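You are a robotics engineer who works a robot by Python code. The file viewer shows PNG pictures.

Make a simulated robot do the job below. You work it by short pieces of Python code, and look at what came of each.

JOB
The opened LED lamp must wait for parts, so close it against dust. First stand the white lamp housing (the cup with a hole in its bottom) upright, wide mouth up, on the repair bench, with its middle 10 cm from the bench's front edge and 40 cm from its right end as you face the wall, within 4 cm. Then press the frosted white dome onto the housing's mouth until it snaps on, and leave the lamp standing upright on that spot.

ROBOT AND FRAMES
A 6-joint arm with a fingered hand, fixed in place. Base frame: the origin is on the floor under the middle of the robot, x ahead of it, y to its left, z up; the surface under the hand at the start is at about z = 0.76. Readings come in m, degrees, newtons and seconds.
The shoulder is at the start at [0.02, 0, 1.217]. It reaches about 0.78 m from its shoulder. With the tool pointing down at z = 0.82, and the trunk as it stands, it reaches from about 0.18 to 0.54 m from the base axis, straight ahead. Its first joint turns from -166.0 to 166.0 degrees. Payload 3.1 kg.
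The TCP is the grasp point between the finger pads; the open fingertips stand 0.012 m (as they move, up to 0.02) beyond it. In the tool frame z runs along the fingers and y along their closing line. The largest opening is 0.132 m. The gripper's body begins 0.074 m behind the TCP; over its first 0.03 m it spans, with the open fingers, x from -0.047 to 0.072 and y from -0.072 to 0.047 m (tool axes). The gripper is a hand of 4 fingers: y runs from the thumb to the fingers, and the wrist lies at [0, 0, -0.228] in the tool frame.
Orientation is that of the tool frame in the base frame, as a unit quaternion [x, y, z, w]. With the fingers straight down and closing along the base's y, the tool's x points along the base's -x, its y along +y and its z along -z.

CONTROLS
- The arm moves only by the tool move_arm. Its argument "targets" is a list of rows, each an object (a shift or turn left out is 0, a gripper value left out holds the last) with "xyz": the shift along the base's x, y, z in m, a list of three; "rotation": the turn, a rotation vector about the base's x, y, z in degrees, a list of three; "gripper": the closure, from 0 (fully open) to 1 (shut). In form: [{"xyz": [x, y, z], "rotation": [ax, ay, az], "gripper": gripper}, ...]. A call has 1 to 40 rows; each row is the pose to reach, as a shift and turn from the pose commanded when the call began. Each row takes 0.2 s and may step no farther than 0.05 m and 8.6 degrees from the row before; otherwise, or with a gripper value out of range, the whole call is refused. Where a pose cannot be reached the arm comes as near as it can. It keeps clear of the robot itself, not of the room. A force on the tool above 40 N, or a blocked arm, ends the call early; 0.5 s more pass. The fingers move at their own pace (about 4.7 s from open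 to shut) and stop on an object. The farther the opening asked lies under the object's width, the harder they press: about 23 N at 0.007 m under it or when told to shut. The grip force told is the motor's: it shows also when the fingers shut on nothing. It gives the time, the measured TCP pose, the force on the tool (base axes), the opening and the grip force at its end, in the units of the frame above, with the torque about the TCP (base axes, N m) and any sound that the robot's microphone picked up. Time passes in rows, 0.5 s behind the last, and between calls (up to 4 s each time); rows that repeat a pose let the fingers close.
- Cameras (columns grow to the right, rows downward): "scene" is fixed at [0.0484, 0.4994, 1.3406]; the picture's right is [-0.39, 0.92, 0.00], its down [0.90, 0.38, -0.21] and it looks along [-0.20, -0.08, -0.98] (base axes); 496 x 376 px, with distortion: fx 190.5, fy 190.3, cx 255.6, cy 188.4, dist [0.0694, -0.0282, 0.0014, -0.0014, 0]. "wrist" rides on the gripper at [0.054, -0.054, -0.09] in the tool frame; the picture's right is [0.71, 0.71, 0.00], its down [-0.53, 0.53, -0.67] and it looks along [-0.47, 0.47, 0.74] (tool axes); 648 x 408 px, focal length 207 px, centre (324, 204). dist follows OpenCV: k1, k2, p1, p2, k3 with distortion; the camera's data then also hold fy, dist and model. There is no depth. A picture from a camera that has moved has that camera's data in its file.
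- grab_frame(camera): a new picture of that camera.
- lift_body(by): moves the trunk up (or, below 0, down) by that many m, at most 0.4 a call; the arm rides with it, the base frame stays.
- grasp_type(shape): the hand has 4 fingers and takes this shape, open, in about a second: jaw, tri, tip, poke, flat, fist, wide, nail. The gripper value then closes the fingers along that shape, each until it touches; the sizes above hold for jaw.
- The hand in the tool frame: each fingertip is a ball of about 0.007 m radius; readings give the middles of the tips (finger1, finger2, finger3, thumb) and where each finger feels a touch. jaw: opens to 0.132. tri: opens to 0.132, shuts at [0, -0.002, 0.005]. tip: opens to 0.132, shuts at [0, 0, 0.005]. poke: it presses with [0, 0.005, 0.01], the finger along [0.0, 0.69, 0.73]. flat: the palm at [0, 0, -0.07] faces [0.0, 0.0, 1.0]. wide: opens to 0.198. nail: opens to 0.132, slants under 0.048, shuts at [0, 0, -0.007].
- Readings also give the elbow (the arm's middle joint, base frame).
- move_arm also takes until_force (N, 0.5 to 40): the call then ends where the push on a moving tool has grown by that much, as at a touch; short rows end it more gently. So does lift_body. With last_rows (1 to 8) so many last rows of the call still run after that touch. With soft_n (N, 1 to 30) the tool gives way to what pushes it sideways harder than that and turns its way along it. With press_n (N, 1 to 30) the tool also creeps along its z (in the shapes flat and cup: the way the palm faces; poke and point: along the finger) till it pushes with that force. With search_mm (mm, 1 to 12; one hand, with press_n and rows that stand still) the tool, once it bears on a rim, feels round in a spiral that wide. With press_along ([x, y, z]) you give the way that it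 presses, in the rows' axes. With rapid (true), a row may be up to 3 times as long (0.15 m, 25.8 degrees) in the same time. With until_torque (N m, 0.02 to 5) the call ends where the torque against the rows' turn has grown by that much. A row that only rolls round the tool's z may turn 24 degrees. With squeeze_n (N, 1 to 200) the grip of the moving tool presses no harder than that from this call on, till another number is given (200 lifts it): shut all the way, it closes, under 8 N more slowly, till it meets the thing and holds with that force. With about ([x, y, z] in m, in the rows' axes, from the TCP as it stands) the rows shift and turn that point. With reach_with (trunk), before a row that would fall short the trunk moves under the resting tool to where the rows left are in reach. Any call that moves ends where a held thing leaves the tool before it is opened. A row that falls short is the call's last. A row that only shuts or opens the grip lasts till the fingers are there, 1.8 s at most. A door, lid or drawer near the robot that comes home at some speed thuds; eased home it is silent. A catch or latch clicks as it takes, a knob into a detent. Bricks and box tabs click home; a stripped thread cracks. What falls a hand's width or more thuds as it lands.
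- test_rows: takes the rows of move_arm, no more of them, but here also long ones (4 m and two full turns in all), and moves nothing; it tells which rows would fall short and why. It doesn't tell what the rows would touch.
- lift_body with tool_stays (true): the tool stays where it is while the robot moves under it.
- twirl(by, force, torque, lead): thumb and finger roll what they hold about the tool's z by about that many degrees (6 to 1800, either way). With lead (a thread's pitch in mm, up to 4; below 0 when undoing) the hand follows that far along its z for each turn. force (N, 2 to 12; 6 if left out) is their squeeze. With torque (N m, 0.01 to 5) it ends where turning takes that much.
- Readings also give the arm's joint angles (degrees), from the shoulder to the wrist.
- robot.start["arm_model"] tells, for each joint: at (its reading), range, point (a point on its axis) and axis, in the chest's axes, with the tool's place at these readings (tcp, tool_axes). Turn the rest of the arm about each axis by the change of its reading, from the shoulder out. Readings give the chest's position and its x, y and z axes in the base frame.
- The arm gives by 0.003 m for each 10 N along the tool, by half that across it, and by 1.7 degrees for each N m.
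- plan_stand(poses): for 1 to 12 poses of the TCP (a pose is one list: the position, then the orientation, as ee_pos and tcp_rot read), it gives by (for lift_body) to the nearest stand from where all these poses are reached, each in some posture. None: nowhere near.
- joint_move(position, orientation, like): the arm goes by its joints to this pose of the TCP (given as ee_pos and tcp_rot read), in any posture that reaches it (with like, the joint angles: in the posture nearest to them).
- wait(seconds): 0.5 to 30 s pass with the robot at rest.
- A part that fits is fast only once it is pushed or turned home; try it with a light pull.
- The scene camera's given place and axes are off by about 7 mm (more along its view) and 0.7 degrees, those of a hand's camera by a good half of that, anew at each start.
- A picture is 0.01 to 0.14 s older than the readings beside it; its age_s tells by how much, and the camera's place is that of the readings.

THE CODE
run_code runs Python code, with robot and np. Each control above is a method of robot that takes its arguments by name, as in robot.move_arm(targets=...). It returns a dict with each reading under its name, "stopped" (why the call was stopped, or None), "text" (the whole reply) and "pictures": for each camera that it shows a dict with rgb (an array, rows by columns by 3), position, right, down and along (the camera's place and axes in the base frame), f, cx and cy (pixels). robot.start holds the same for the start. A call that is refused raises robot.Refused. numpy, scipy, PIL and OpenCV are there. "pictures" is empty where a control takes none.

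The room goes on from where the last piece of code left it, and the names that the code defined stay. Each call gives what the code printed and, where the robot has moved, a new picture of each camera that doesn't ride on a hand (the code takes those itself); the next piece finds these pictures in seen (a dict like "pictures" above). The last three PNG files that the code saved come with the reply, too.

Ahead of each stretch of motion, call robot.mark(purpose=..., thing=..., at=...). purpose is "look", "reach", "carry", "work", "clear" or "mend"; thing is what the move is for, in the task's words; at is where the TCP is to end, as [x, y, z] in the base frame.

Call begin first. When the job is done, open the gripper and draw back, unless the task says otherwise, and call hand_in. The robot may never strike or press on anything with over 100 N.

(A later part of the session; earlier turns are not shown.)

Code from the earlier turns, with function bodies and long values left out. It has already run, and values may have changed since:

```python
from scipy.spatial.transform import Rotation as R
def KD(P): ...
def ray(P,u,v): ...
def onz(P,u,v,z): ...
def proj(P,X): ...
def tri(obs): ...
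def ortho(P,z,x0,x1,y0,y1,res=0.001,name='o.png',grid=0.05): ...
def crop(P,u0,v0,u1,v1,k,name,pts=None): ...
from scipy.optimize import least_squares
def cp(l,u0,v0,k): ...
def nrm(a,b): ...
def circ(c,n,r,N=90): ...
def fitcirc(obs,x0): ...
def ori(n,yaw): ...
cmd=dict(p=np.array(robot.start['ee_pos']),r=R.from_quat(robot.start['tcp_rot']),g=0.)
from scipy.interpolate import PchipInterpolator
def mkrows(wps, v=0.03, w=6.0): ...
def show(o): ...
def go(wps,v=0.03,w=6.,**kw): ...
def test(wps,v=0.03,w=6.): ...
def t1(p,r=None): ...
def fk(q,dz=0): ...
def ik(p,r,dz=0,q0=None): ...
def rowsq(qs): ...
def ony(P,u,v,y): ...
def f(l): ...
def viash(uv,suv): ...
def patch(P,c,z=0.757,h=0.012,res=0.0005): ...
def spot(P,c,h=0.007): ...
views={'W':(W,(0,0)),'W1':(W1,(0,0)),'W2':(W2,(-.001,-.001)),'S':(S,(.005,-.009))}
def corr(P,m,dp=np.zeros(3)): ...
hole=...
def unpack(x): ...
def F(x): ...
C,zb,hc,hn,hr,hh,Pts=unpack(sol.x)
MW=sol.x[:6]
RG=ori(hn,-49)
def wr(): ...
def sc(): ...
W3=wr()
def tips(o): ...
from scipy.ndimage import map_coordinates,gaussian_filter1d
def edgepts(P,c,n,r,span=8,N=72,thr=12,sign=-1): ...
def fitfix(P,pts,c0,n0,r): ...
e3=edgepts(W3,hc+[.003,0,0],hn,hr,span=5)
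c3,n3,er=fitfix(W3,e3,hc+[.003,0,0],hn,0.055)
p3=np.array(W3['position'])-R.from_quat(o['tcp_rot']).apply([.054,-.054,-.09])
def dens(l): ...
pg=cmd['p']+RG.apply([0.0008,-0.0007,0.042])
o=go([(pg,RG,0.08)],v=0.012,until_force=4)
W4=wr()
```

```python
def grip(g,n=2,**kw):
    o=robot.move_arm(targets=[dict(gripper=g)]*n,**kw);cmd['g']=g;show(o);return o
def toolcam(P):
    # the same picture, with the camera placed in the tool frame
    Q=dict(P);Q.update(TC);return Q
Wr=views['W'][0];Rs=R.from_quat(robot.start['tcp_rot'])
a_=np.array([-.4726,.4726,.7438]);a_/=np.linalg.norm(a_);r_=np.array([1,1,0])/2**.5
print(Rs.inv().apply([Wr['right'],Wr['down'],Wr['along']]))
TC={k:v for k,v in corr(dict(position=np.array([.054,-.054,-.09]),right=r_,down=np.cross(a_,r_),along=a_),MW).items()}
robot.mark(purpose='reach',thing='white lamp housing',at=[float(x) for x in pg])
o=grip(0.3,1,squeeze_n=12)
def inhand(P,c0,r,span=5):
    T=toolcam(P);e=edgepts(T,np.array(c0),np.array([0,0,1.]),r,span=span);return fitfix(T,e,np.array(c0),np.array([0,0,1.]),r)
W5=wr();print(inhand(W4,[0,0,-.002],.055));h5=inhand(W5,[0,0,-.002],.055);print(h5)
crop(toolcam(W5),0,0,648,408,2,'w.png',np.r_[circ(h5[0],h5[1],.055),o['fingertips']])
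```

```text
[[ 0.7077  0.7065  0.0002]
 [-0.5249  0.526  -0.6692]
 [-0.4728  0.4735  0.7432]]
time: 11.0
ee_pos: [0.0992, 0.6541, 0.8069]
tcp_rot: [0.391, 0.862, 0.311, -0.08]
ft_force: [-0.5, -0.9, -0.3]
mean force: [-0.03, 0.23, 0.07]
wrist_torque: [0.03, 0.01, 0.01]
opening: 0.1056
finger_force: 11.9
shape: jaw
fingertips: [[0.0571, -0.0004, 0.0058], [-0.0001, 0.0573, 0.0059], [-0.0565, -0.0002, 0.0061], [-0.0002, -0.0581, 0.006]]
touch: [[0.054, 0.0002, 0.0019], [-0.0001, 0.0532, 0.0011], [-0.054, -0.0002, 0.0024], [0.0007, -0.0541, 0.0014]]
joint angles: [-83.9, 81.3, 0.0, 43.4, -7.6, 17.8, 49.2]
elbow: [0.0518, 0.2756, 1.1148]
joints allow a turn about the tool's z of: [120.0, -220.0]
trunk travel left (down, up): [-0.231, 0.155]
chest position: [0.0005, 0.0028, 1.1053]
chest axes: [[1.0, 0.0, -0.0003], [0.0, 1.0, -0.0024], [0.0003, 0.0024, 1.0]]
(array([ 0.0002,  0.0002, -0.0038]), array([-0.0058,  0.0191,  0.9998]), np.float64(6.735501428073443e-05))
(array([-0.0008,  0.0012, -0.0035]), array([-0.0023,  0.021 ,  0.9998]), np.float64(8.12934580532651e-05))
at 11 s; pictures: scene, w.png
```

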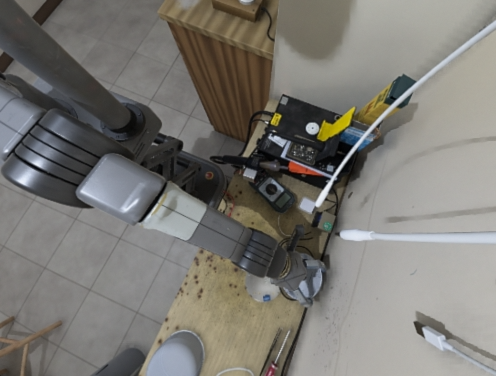

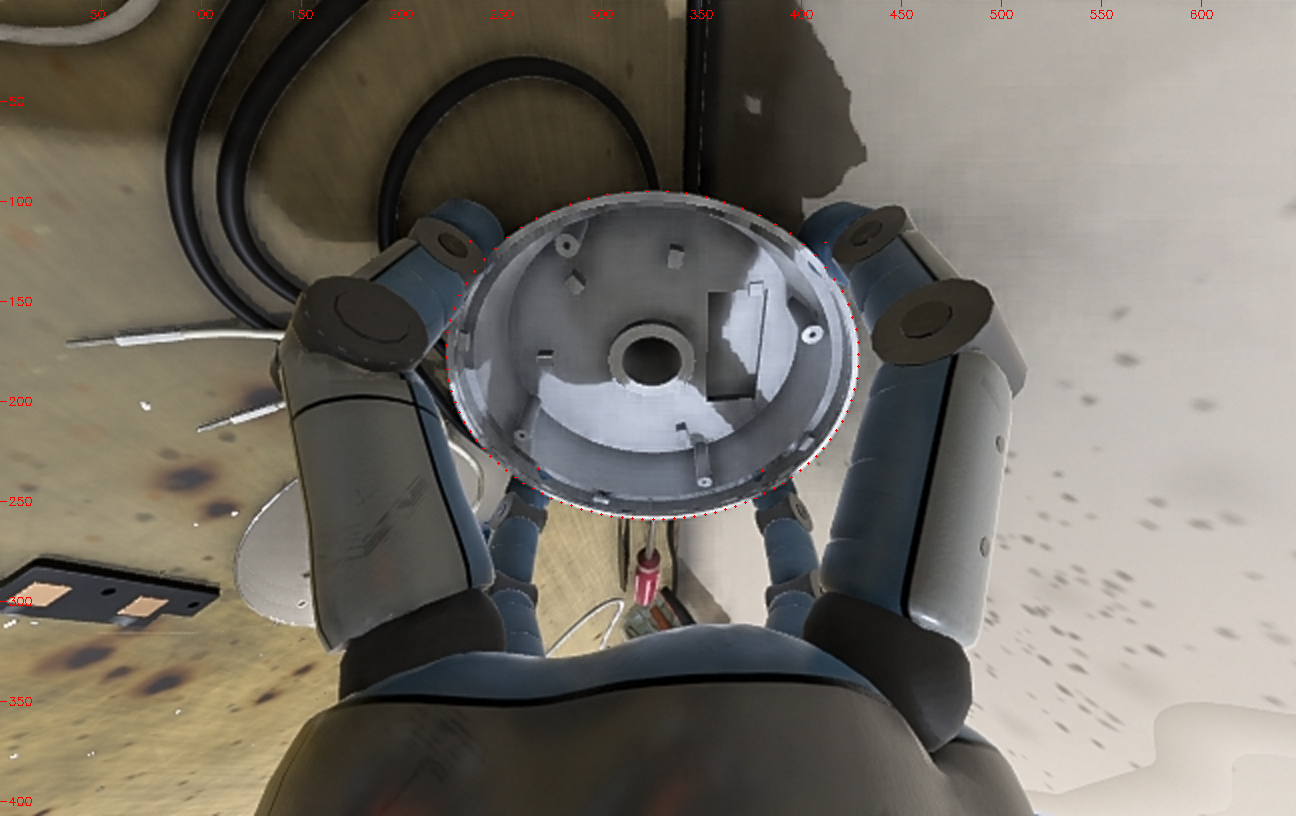

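```python
OFF=np.array(o['ee_pos'])-cmd['p'];print('off',OFF)
RP=ori([0,0,1],-45)*R.from_rotvec([0.013,0.002,0])
print(RP.apply([-.002,.013,1]))
p=cmd['p']
wp=[(p+[0,-.003,.03],RG,None),(p+[.015,-.04,.062],ori([-.08,-.5,.85],-48),None),([0.185,0.50,0.868],ori([0,-.06,1],-45),None),([0.209,0.475,0.83],RP,None)]
rows,_=mkrows(wp,.022,4.5);t=robot.test_rows(targets=rows)['text'];print(t)
if t.startswith('every'):
    robot.mark(purpose='carry',thing='white lamp housing',at=[0.21,0.474,0.78])
    o=go(wp,.022,4.5)
    W6=wr();S6=sc();h6=inhand(W6,h5[0],.055,3);print(h6)
    crop(W6,0,0,648,408,2,'w.png')
    crop(S6,130,200,350,376,5,'s.png')
```

```text
off [ 0.0019 -0.0015 -0.0002]
[-0.     -0.     -1.0001]
every row is in reach
fingertips at the last pose, as now bent (base frame): [[0.17, 0.514, 0.824], [0.251, 0.514, 0.823], [0.251, 0.433, 0.823], [0.169, 0.432, 0.824]]
time: 14.7
ee_pos: [0.2108, 0.4734, 0.8288]
tcp_rot: [0.383, 0.924, -0.005, -0.005]
ft_force: [-0.8, -0.4, 0.5]
wrist_torque: [0.02, -0.02, -0.02]
opening: 0.1045
finger_force: 12.0
shape: jaw
fingertips: [[0.0571, -0.0004, 0.0058], [-0.0001, 0.0573, 0.0059], [-0.0565, -0.0002, 0.0061], [-0.0002, -0.0581, 0.006]]
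touch: [[0.0537, 0.0002, 0.0016], [-0.0001, 0.0533, 0.0015], [-0.0545, -0.0002, 0.0022], [0.0, -0.0538, 0.001]]
joint angles: [-67.8, 67.6, 0.0, 56.0, 0.6, 56.9, 22.5]
elbow: [0.1232, 0.2468, 1.1808]
joints allow a turn about the tool's z of: [150.0, -190.0]
trunk travel left (down, up): [-0.231, 0.155]
chest position: [0.001, 0.0026, 1.1053]
chest axes: [[1.0, 0.0, -0.0007], [0.0, 1.0, -0.0022], [0.0007, 0.0022, 1.0]]
(array([-0.0007,  0.0014, -0.0034]), array([-0.0036,  0.0225,  0.9997]), np.float64(7.633903515560231e-05))
at 15 s; pictures: scene, w.png, s.png
```

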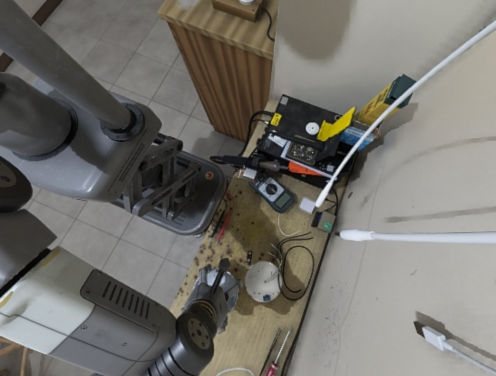

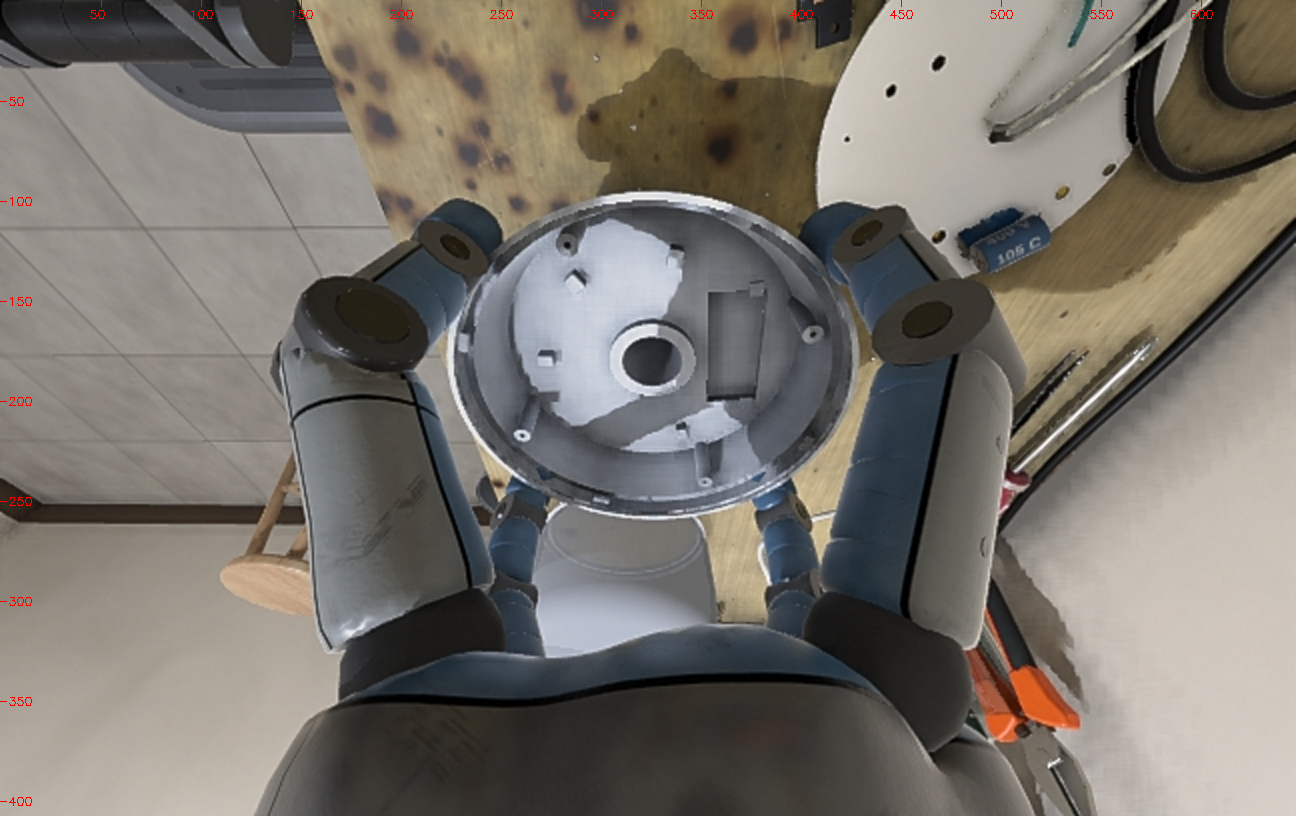

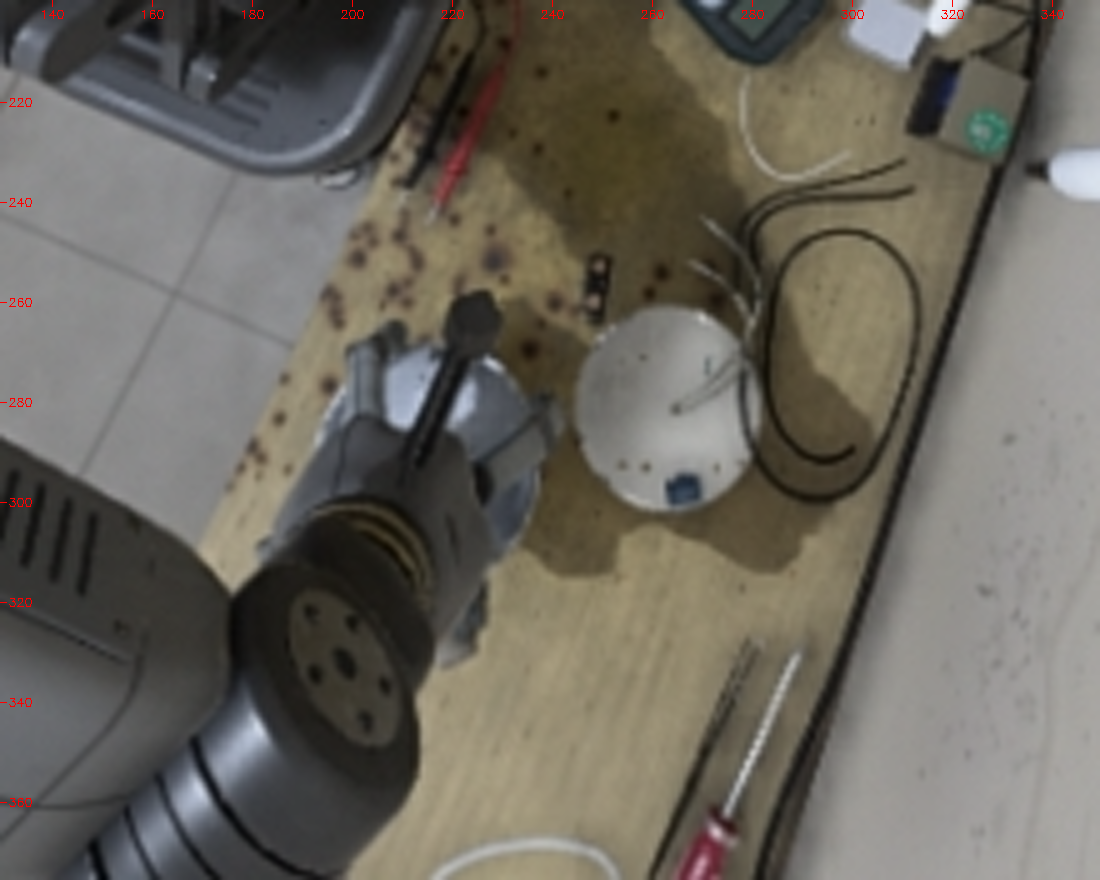

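```python
def lin(ds,**kw):
    o=robot.move_arm(targets=[dict(xyz=[float(x) for x in d]) for d in ds],**kw)
    cmd['p']=np.array(o['ee_pos'])-OFF if (o['stopped'] or 'press_n' in kw or 'soft_n' in kw) else cmd['p']+ds[-1]
    show(o);return o
robot.mark(purpose='carry',thing='white lamp housing',at=[0.21,0.474,0.782])
o=lin([[0,0,-d] for d in [.01,.02,.03,.035]+list(np.arange(.037,.0575,.002))],until_force=3)
W7=wr();print(inhand(W7,h5[0],.055,3));crop(W7,0,0,648,408,2,'w.png')
```

```text
time: 16.4
ee_pos: [0.2112, 0.474, 0.8085]
tcp_rot: [0.383, 0.924, -0.005, -0.005]
ft_force: [-0.9, 0.7, 1.0]
wrist_torque: [0.04, 0.06, 0.01]
opening: 0.1036
finger_force: 12.0
shape: jaw
fingertips: [[0.0571, -0.0004, 0.0058], [-0.0001, 0.0573, 0.0059], [-0.0565, -0.0002, 0.0061], [-0.0002, -0.0581, 0.006]]
touch: [[0.0538, -0.0005, 0.002], [-0.0005, 0.0538, 0.0017], [-0.0549, 0.0007, 0.0018], [-0.0001, -0.0546, 0.0007]]
joint angles: [-67.8, 70.4, 0.0, 54.7, 0.6, 55.3, 22.5]
elbow: [0.1223, 0.2515, 1.1661]
joints allow a turn about the tool's z of: [150.0, -190.0]
trunk travel left (down, up): [-0.231, 0.155]
chest position: [0.0009, 0.0024, 1.1053]
chest axes: [[1.0, 0.0, -0.0006], [0.0, 1.0, -0.0021], [0.0006, 0.0021, 1.0]]
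stopped in row 3: the force on the tool changed by as much as was asked; the commanded pose now lies on the row's line, as far along as the tool got
(array([-0.0007,  0.0017, -0.0038]), array([-0.0066,  0.0189,  0.9998]), np.float64(8.439048193722293e-05))
at 16 s; pictures: scene, w.png
```

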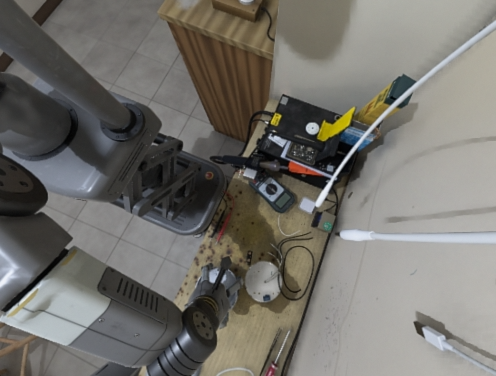

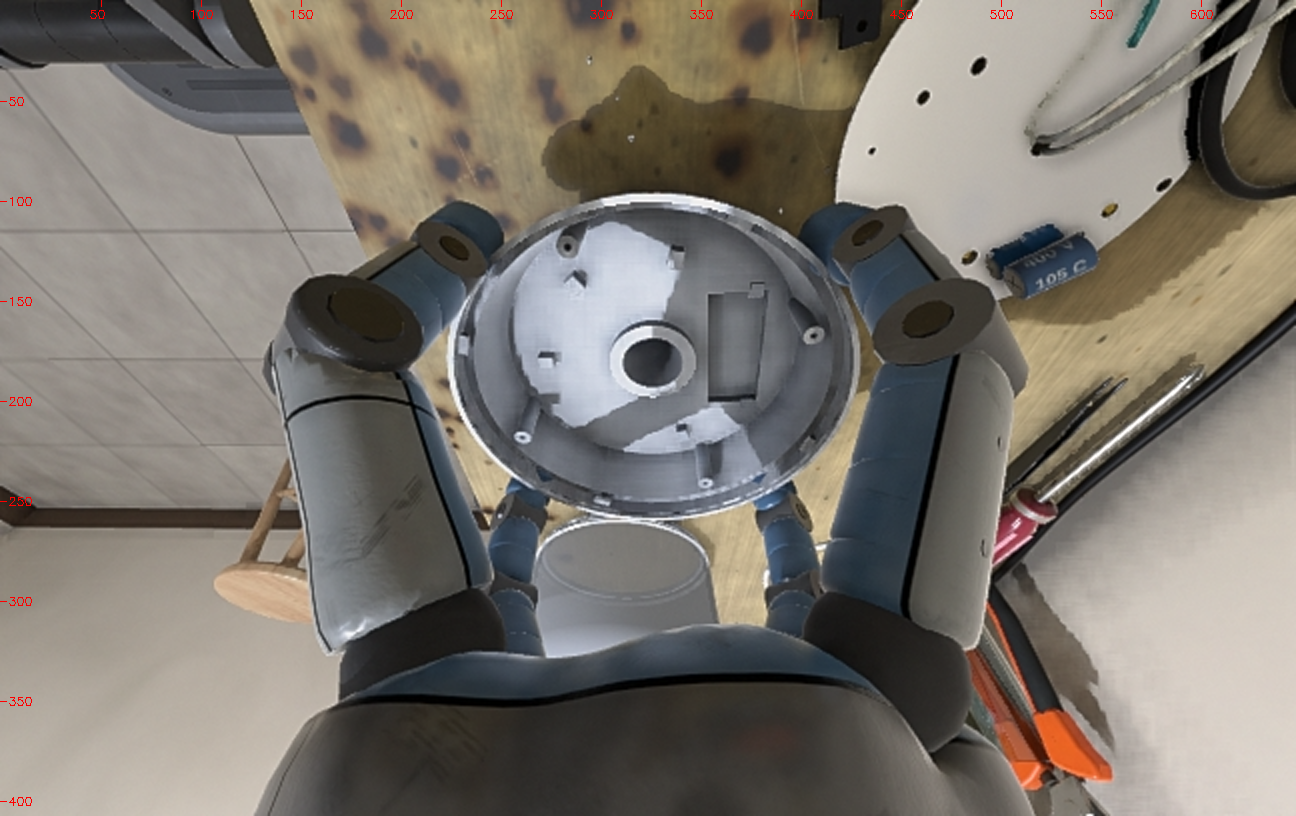

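```python
o=robot.wait(seconds=1.0);print(o['mean force'] if 'mean force' in o else o['ft_force'],o['ee_pos'],o['wrist_torque'])
crop(W3,300,122,350,168,16,'w.png',np.r_[circ(c3-n3*.018,n3,.0085,40),circ(c3-n3*.052,n3,.0085,20)])
crop(C['W2'],372,100,418,144,16,'w1.png',np.r_[circ(hc-hn*.018,hn,.0085,40),circ(hc-hn*.052,hn,.0085,20)])
ortho(W7,0.76,0.1,0.55,0.33,0.66,res=0.0004)
for sp in (5,6,7): print(Pts[sp],onz(W7,*spot(W7,Pts[sp])[1],.76),onz(W6,*spot(W6,Pts[sp])[1],.76))
```

```text
[0.01, 0.09, 0.05] [0.2112, 0.474, 0.8085] [0.01, 0.01, 0.0]
[0.1356 0.501 ] [0.1256 0.494  0.76  ] [0.1345 0.4996 0.76  ]
[0.163  0.4976] [0.1636 0.4962 0.76  ] [0.1621 0.496  0.76  ]
[0.2038 0.5   ] [0.2087 0.4957 0.76  ] [0.1898 0.5088 0.76  ]
at 17 s; pictures: scene, w.png, w1.png, o.png
```

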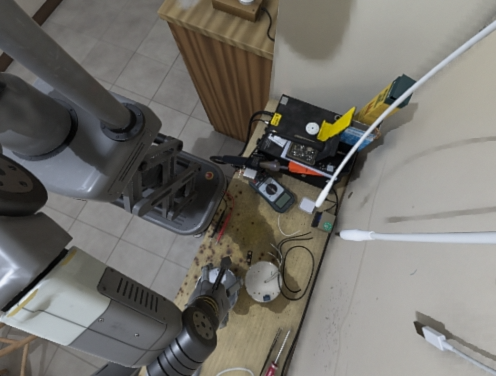

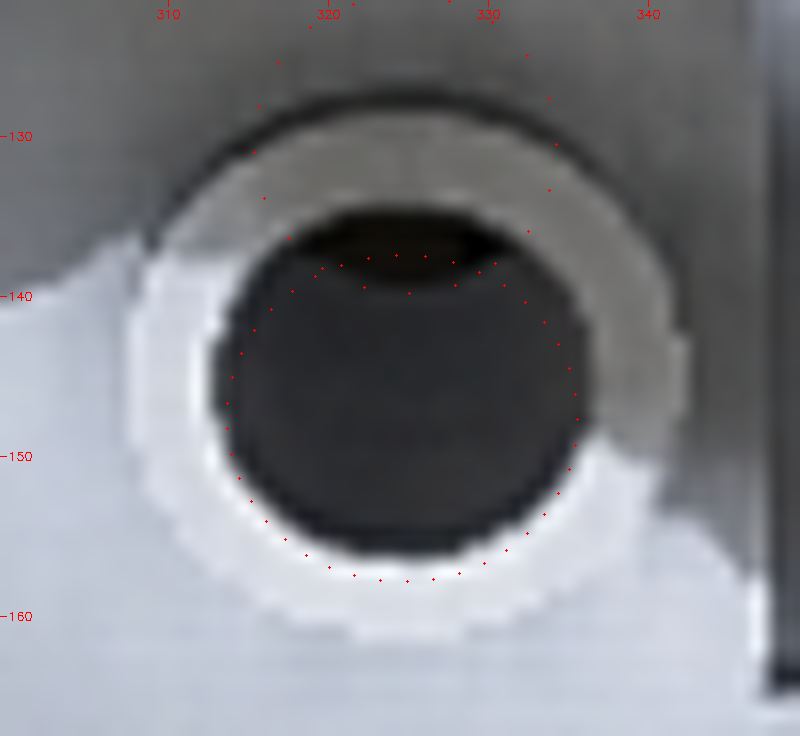

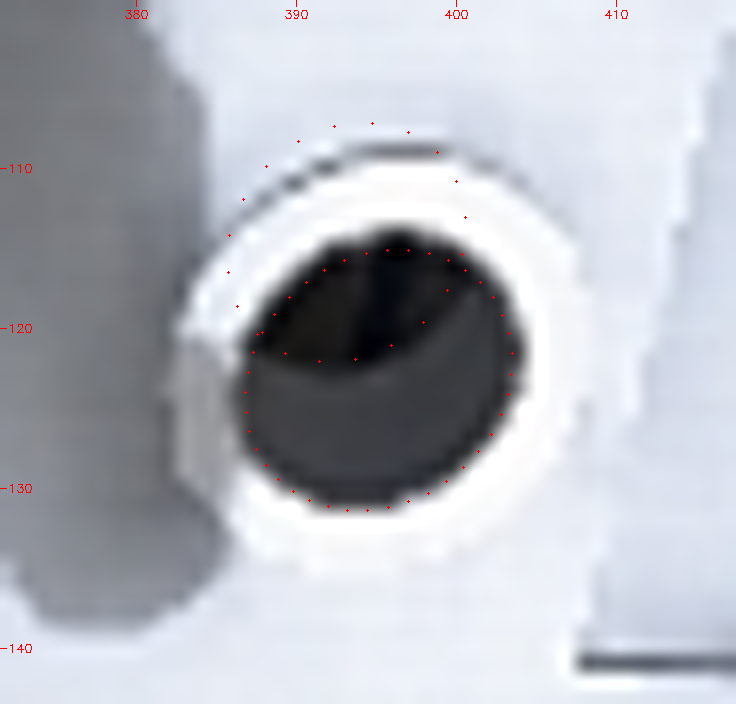

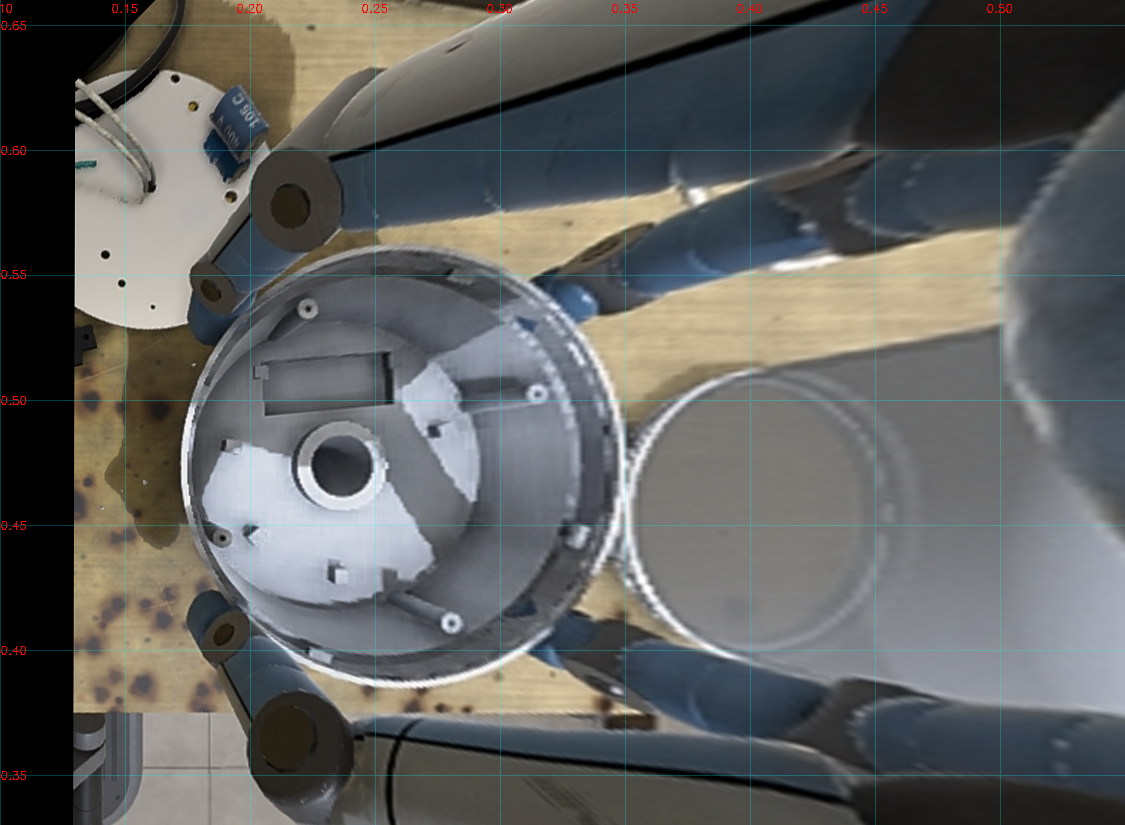

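```python
robot.mark(purpose='clear',thing='white lamp housing',at=[0.245,0.472,0.885])
o=grip(0.0,1)
W8=wr();h8=inhand(W8,h5[0],.055,4);print(h8)
P8=np.array(o['ee_pos']);R8=R.from_quat(o['tcp_rot']);HC=P8+R8.apply(h8[0]);print(HC,-R8.apply(h8[1]))
crop(toolcam(W8),0,0,648,408,2,'w.png',circ(h8[0],h8[1],.055))
```

```text
time: 18.5
ee_pos: [0.2111, 0.4739, 0.8085]
tcp_rot: [0.383, 0.924, -0.005, -0.005]
ft_force: [-0.2, -0.4, -0.9]
mean force: [0.05, 0.11, -0.05]
wrist_torque: [0.02, 0.02, 0.01]
opening: 0.1302
finger_force: 0.0
shape: jaw
fingertips: [[0.0715, 0.0001, 0.0056], [0.0, 0.0716, 0.0053], [-0.0717, -0.0002, 0.0049], [0.0, -0.0719, 0.0047]]
joint angles: [-67.8, 70.4, 0.0, 54.8, 0.6, 55.3, 22.5]
elbow: [0.1223, 0.2515, 1.1661]
joints allow a turn about the tool's z of: [150.0, -190.0]
trunk travel left (down, up): [-0.231, 0.155]
chest position: [0.0009, 0.0025, 1.1053]
chest axes: [[1.0, 0.0, -0.0007], [0.0, 1.0, -0.0022], [0.0007, 0.0022, 1.0]]
(array([-0.0006,  0.0019, -0.0039]), array([-0.0077,  0.0169,  0.9998]), np.float64(8.775427137337061e-05))
[0.2129 0.4748 0.8124] [-0.0044 -0.0011  1.    ]
at 19 s; pictures: scene, w.png
```

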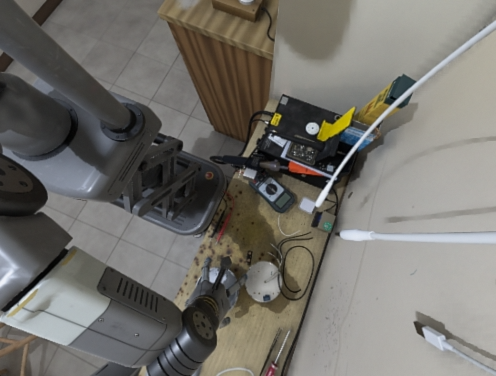

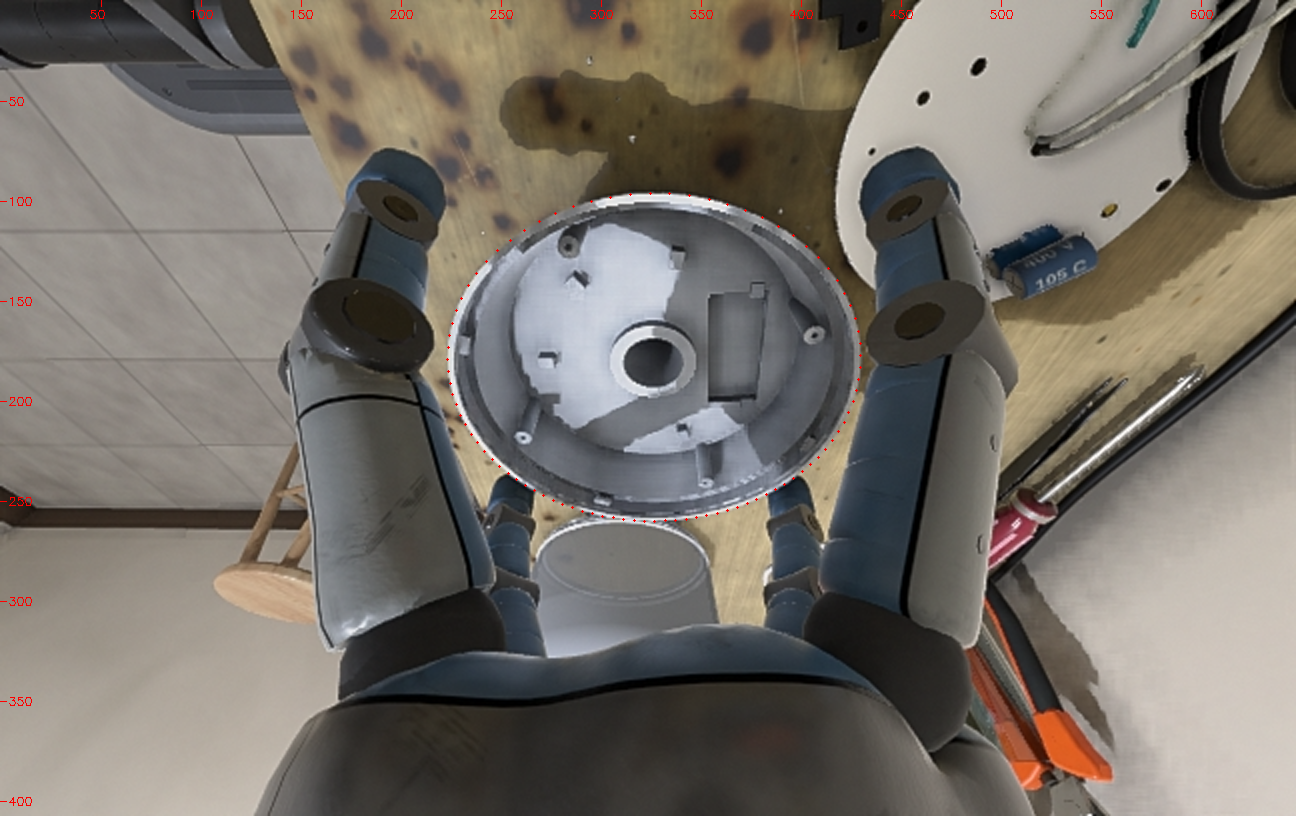

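```python
def lean(deg,az=50.2): 
    a=np.radians(az);t=np.radians(deg);return np.array([-np.cos(a)*np.sin(t),-np.sin(a)*np.sin(t),np.cos(t)])
for d in(12,13,14,15,16,17):
    print(d,end=' ');t1([0.399,0.457,0.80],ori(lean(d),-45))
p=cmd['p']
wp=[(p+[0.001,0,.035],RP,None),([0.262,0.47,0.895],ori(lean(4),-45),None)]
robot.mark(purpose='clear',thing='white lamp housing',at=[0.262,0.47,0.895])
o=go(wp,.02,4)
W9=wr();S9=sc();o9=o
crop(W9,0,0,648,408,2,'w.png',circ(HC,[0,0,1],.055))
crop(W9,240,170,410,330,6,'w1.png',np.array([[x,0.376,.76] for x in (.5,.55,.6,.65)]))
crop(S9,130,240,290,376,7,'s.png',circ(HC,[0,0,1],.055,40))
```

```text
12 [0.399, 0.457, 0.8] every row is in reach
13 [0.399, 0.457, 0.8] every row is in reach
14 [0.399, 0.457, 0.8] every row is in reach
15 [0.399, 0.457, 0.8] every row is in reach
16 [0.399, 0.457, 0.8] every row is in reach
17 [0.399, 0.457, 0.8] every row is in reach
time: 20.5
ee_pos: [0.2627, 0.4678, 0.8951]
tcp_rot: [0.383, 0.923, 0.032, 0.01]
ft_force: [-0.2, -0.4, -0.6]
wrist_torque: [0.02, 0.01, 0.01]
opening: 0.1303
finger_force: 0.1
shape: jaw
fingertips: [[0.0715, 0.0001, 0.0056], [0.0, 0.0716, 0.0053], [-0.0729, -0.0006, 0.0054], [0.0001, -0.0724, 0.0054]]
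joint angles: [-62.7, 59.4, 0.0, 57.7, -0.8, 58.9, 18.2]
elbow: [0.136, 0.2245, 1.218]
joints allow a turn about the tool's z of: [150.0, -190.0]
trunk travel left (down, up): [-0.231, 0.155]
chest position: [0.001, 0.0024, 1.1053]
chest axes: [[1.0, 0.0, -0.0008], [0.0, 1.0, -0.0021], [0.0008, 0.0021, 1.0]]
at 20 s; pictures: scene, w.png, w1.png, s.png
```

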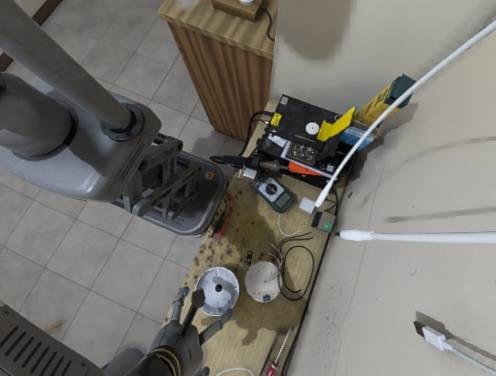

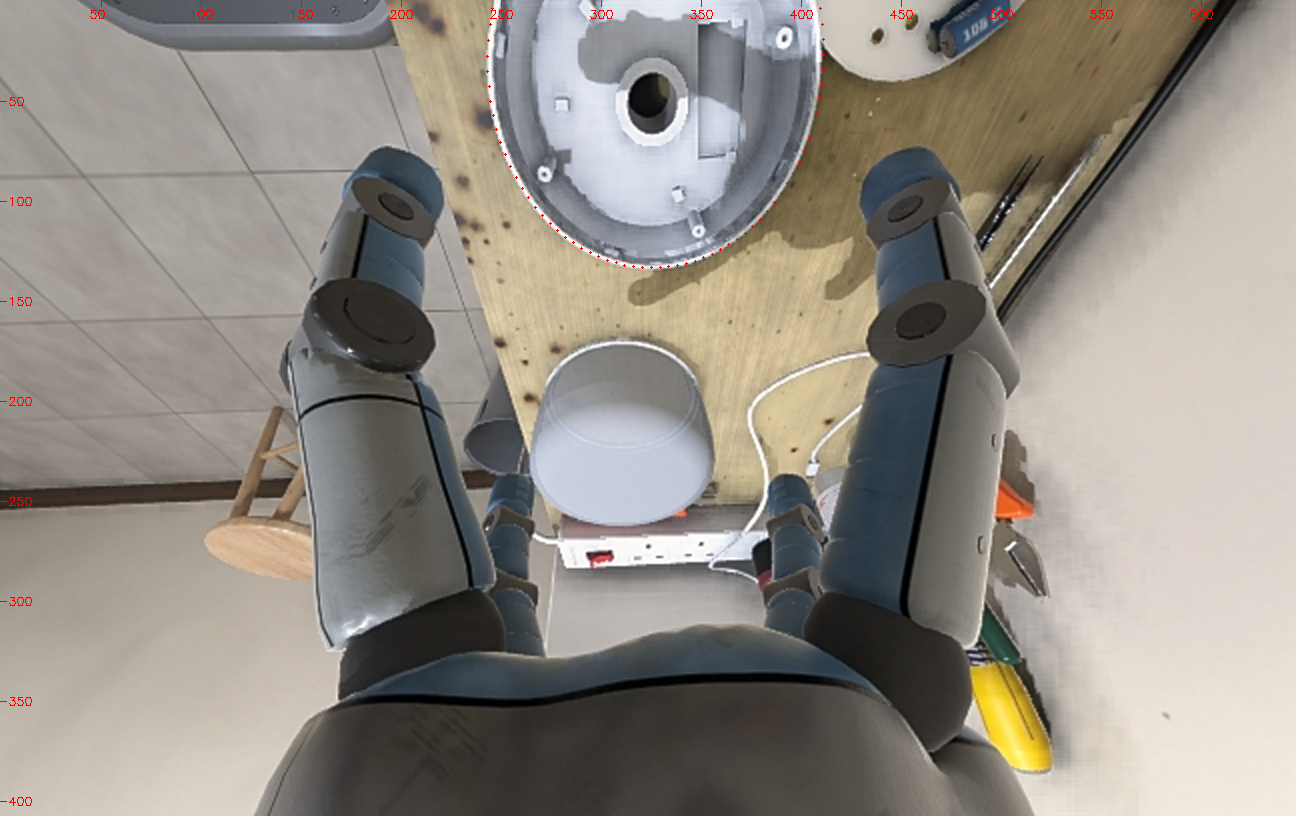

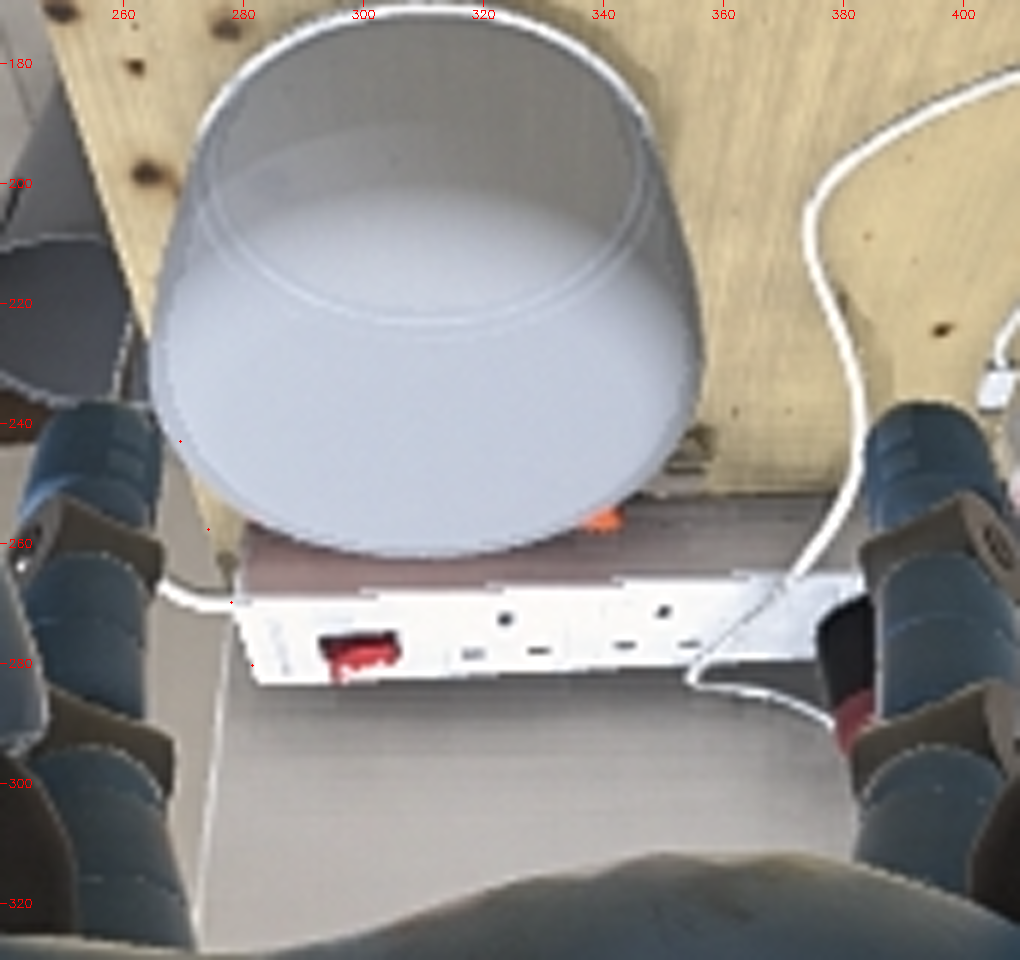

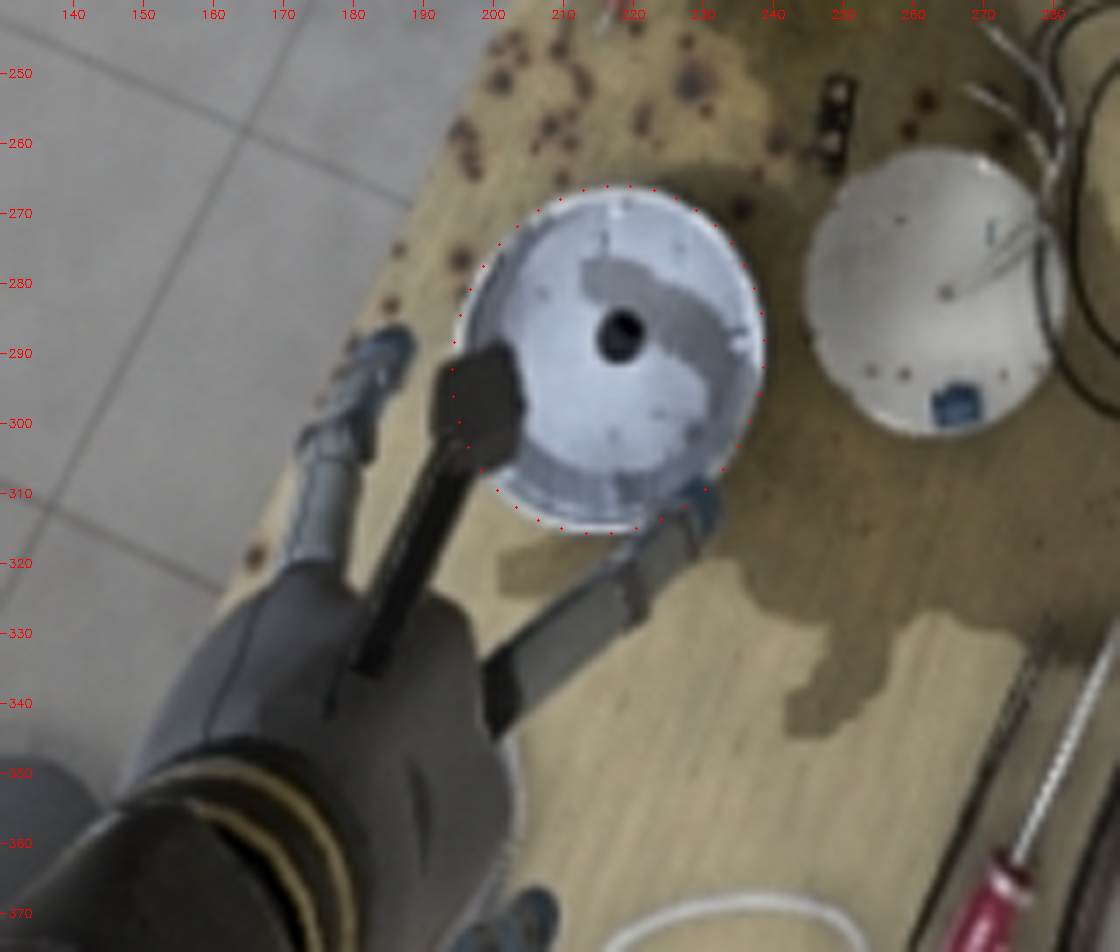

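```python
from scipy.spatial import ConvexHull
sil9=cp([(430,1),(340,13),(270,47),(215,105),(193,152),(172,240),(152,330),(150,385),(170,450),(230,508),(320,545),(420,558),(520,546),(620,495),(680,435),(705,365),(698,285),(676,200),(655,128),(610,60),(530,14)],240,170,6)
silS=cp([(380,139),(320,152),(270,192),(215,247),(160,315),(125,385),(113,445),(440,155),(490,202),(520,270),(524,330),(508,395),(490,450)],130,310,7)
silW=cp([(690,175),(620,258),(560,335),(490,445),(470,520),(500,600),(580,660),(680,712)],115,255,16)
def prof(p):
    cx,cy,r1,r2,H,a,b=p;t=np.linspace(0,np.pi/2,8)
    return [(r1,0.005)]+list(zip(r2-a+a*np.cos(t),H-b+b*np.sin(t)))
def domepts(p,N=72): return np.concatenate([circ([p[0],p[1],.76+z],[0,0,1],r,N) for r,z in prof(p)])
def fs(p):
    X=domepts(p);e=[]
    for P,l in((W9,sil9),(C['S'],silS),(C['W'],silW)):
        h=ConvexHull(proj(P,X)).equations;e+=list((np.array(l)@h[:,:2].T+h[:,2]).max(1))
    return e
sD=least_squares(fs,[.401,.455,.056,.055,.075,.015,.015],x_scale=.001,diff_step=1e-4);DP=sD.x;print(DP,np.round(sD.fun,1))
crop(W9,250,160,370,275,8,'w.png',domepts(DP,36))
crop(W8,255,240,375,335,8,'w1.png')
for d in(8,9,10,11,12):
    print(d,ik(np.array([DP[0],DP[1],0.80]),ori(lean(d),-40),-.111),end=' ');t1(np.array([DP[0],DP[1],0.80])-OFF,ori(lean(d),-40))
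e9=edgepts(W9,HC,[0,0,1],.055,3);e9=e9[e9[:,1]>3];print(fitfix(W9,e9,HC,np.array([0,0,1.]),.055))
```

```text
[0.3933 0.456  0.0557 0.058  0.077  0.0141 0.0193] [-0.6 -0.4 -0.6 -0.5  0.3  0.1 -0.1  0.5  1.2  0.8  0.2  0.2  0.1 -0.9
 -0.6 -0.3 -0.   0.2  0.1  0.1  0.   0.5  0.6 -0.1  0.4  0.  -0.1 -0.6
  0.2  0.   0.4  0.6  0.5  0.5 -0.8 -0.4 -0.3 -0.5 -0.2 -0.2 -0.4 -0.2]
8 (array([-50.7,  91.5,   0. ,  14.2,  -0.1,  64.4,   0.7]), 0.0094) [0.3913 0.4575 0.8002] would fall short: row 1 (row 1: the arm is stretched; short by 0.026 m and 1.0 degrees; no clear posture reaches the last pose from here; it does with the tool turned by [11.0, -10.0, 0.0] degrees about the base axes; with reach_with the robot looks for a place from which the rows are in reach)
9 (array([-50.7,  91.5,   0. ,  14.2,  -0.1,  63.8,   0.7]), 0.0068) [0.3913 0.4575 0.8002] would fall short: row 1 (row 1: the arm is stretched; short by 0.018 m and 1.0 degrees; no clear posture reaches the last pose from here; it does with the tool turned by [11.0, -10.0, 0.0] degrees about the base axes; with reach_with the robot looks for a place from which the rows are in reach)
10 (array([-50.7,  91.6,   0. ,  14.2,  -0.1,  63.3,   0.7]), 0.0043) [0.3913 0.4575 0.8002] would fall short: row 1 (row 1: the arm is stretched; short by 0.007 m and 0.0 degrees; the last pose is in reach with the trunk moved by -0.05 m; with reach_with the robot looks for a place from which the rows are in reach)
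11 (array([-50.7,  91.6,   0. ,  14.2,  -0.1,  62.8,   0.7]), 0.0017) [0.3913 0.4575 0.8002] every row is in reach
12 (array([-50.7,  88. ,   0. ,  21.7,  -0.1,  58.3,   0.7]), 0.0) [0.3913 0.4575 0.8002] every row is in reach
(array([0.2138, 0.4743, 0.8119]), array([ 0.007 , -0.0057,  1.    ]), np.float64(7.663882852525228e-05))
at 20 s; pictures: scene, w.png, w1.png
```

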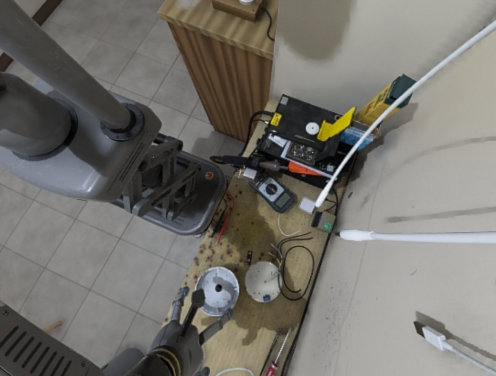

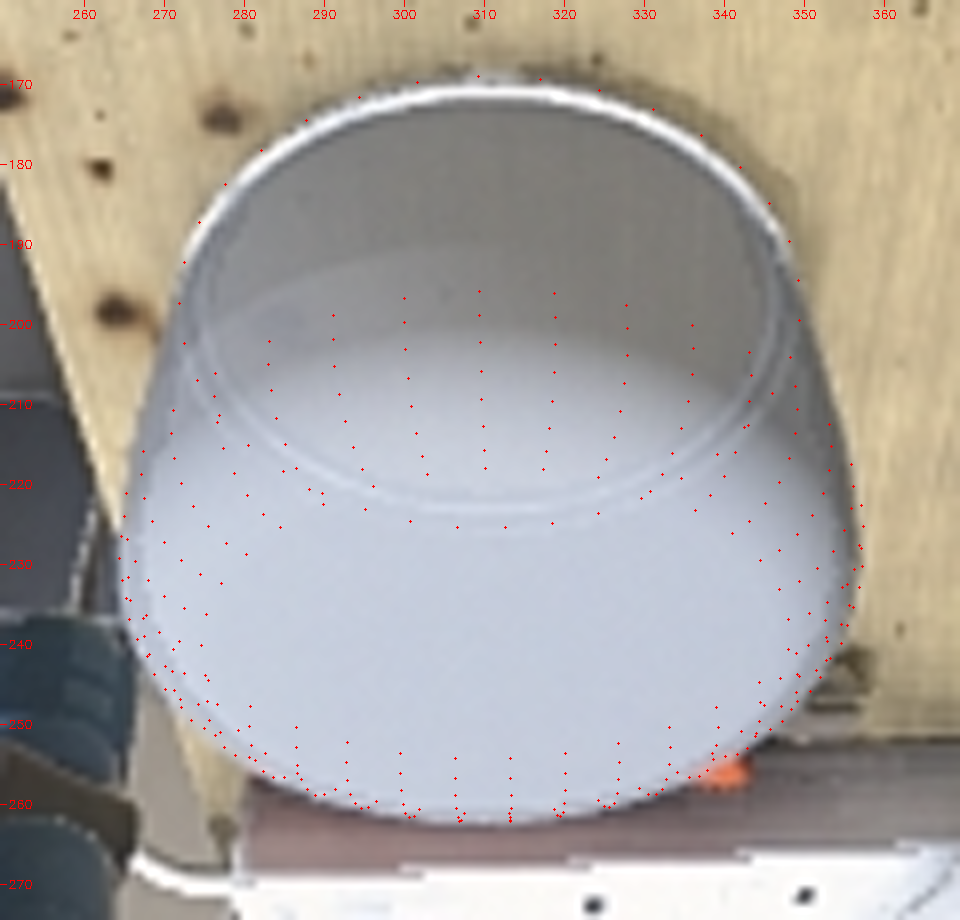

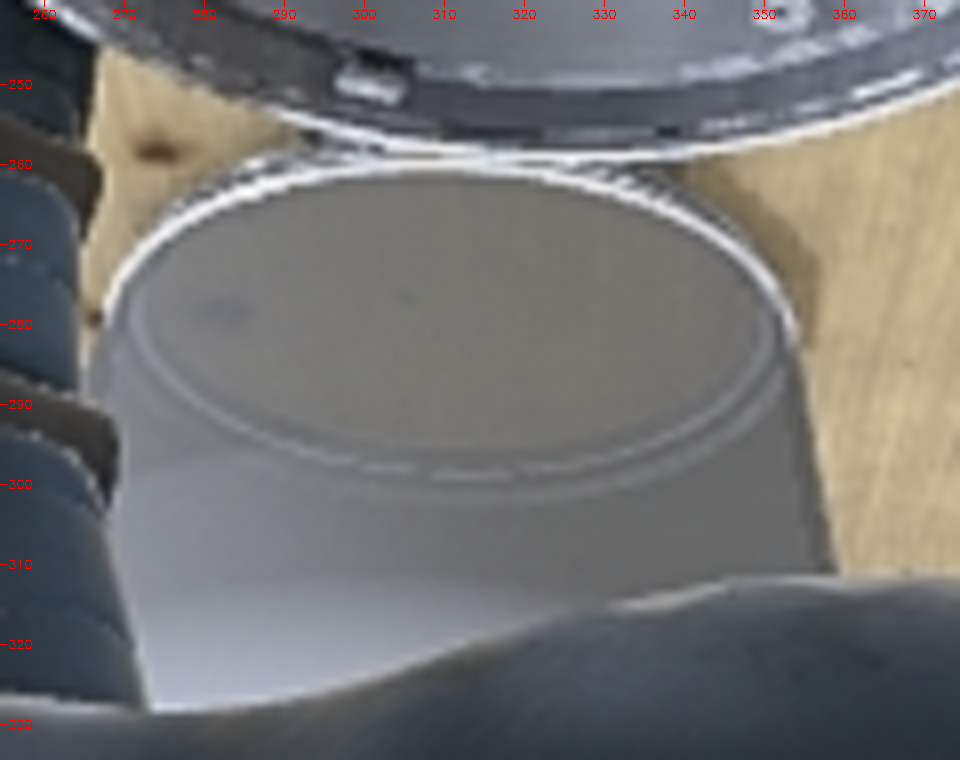

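```python
RD=ori(lean(12,50.7),-39.3)
pd=np.array([DP[0],DP[1],0.805])-OFF
robot.mark(purpose='reach',thing='frosted white dome',at=[float(x) for x in pd+OFF])
o=go([([0.35,0.46,0.892],ori(lean(10,50.7),-41),0.),(pd+[0,0,.066],RD,0.)],.024,4)
W10=wr();o10=o
crop(W10,0,0,648,408,2,'w.png',domepts(DP,36))
```

```text
time: 23.0
ee_pos: [0.3929, 0.456, 0.8725]
tcp_rot: [0.335, 0.937, 0.096, 0.035]
ft_force: [-0.3, -0.8, -0.2]
wrist_torque: [0.0, 0.01, -0.01]
opening: 0.1303
finger_force: 0.0
shape: jaw
fingertips: [[0.0715, 0.0001, 0.0056], [0.0, 0.0716, 0.0053], [-0.0729, -0.0006, 0.0054], [0.0001, -0.0724, 0.0054]]
joint angles: [-50.7, 73.2, 0.0, 36.0, 0.1, 58.8, -0.1]
elbow: [0.1916, 0.2109, 1.1544]
joints allow a turn about the tool's z of: [170.0, -170.0]
trunk travel left (down, up): [-0.231, 0.155]
chest position: [0.0018, 0.0026, 1.1055]
chest axes: [[1.0, 0.0, -0.0011], [0.0, 1.0, -0.002], [0.0011, 0.002, 1.0]]
at 23 s; pictures: scene, w.png
```

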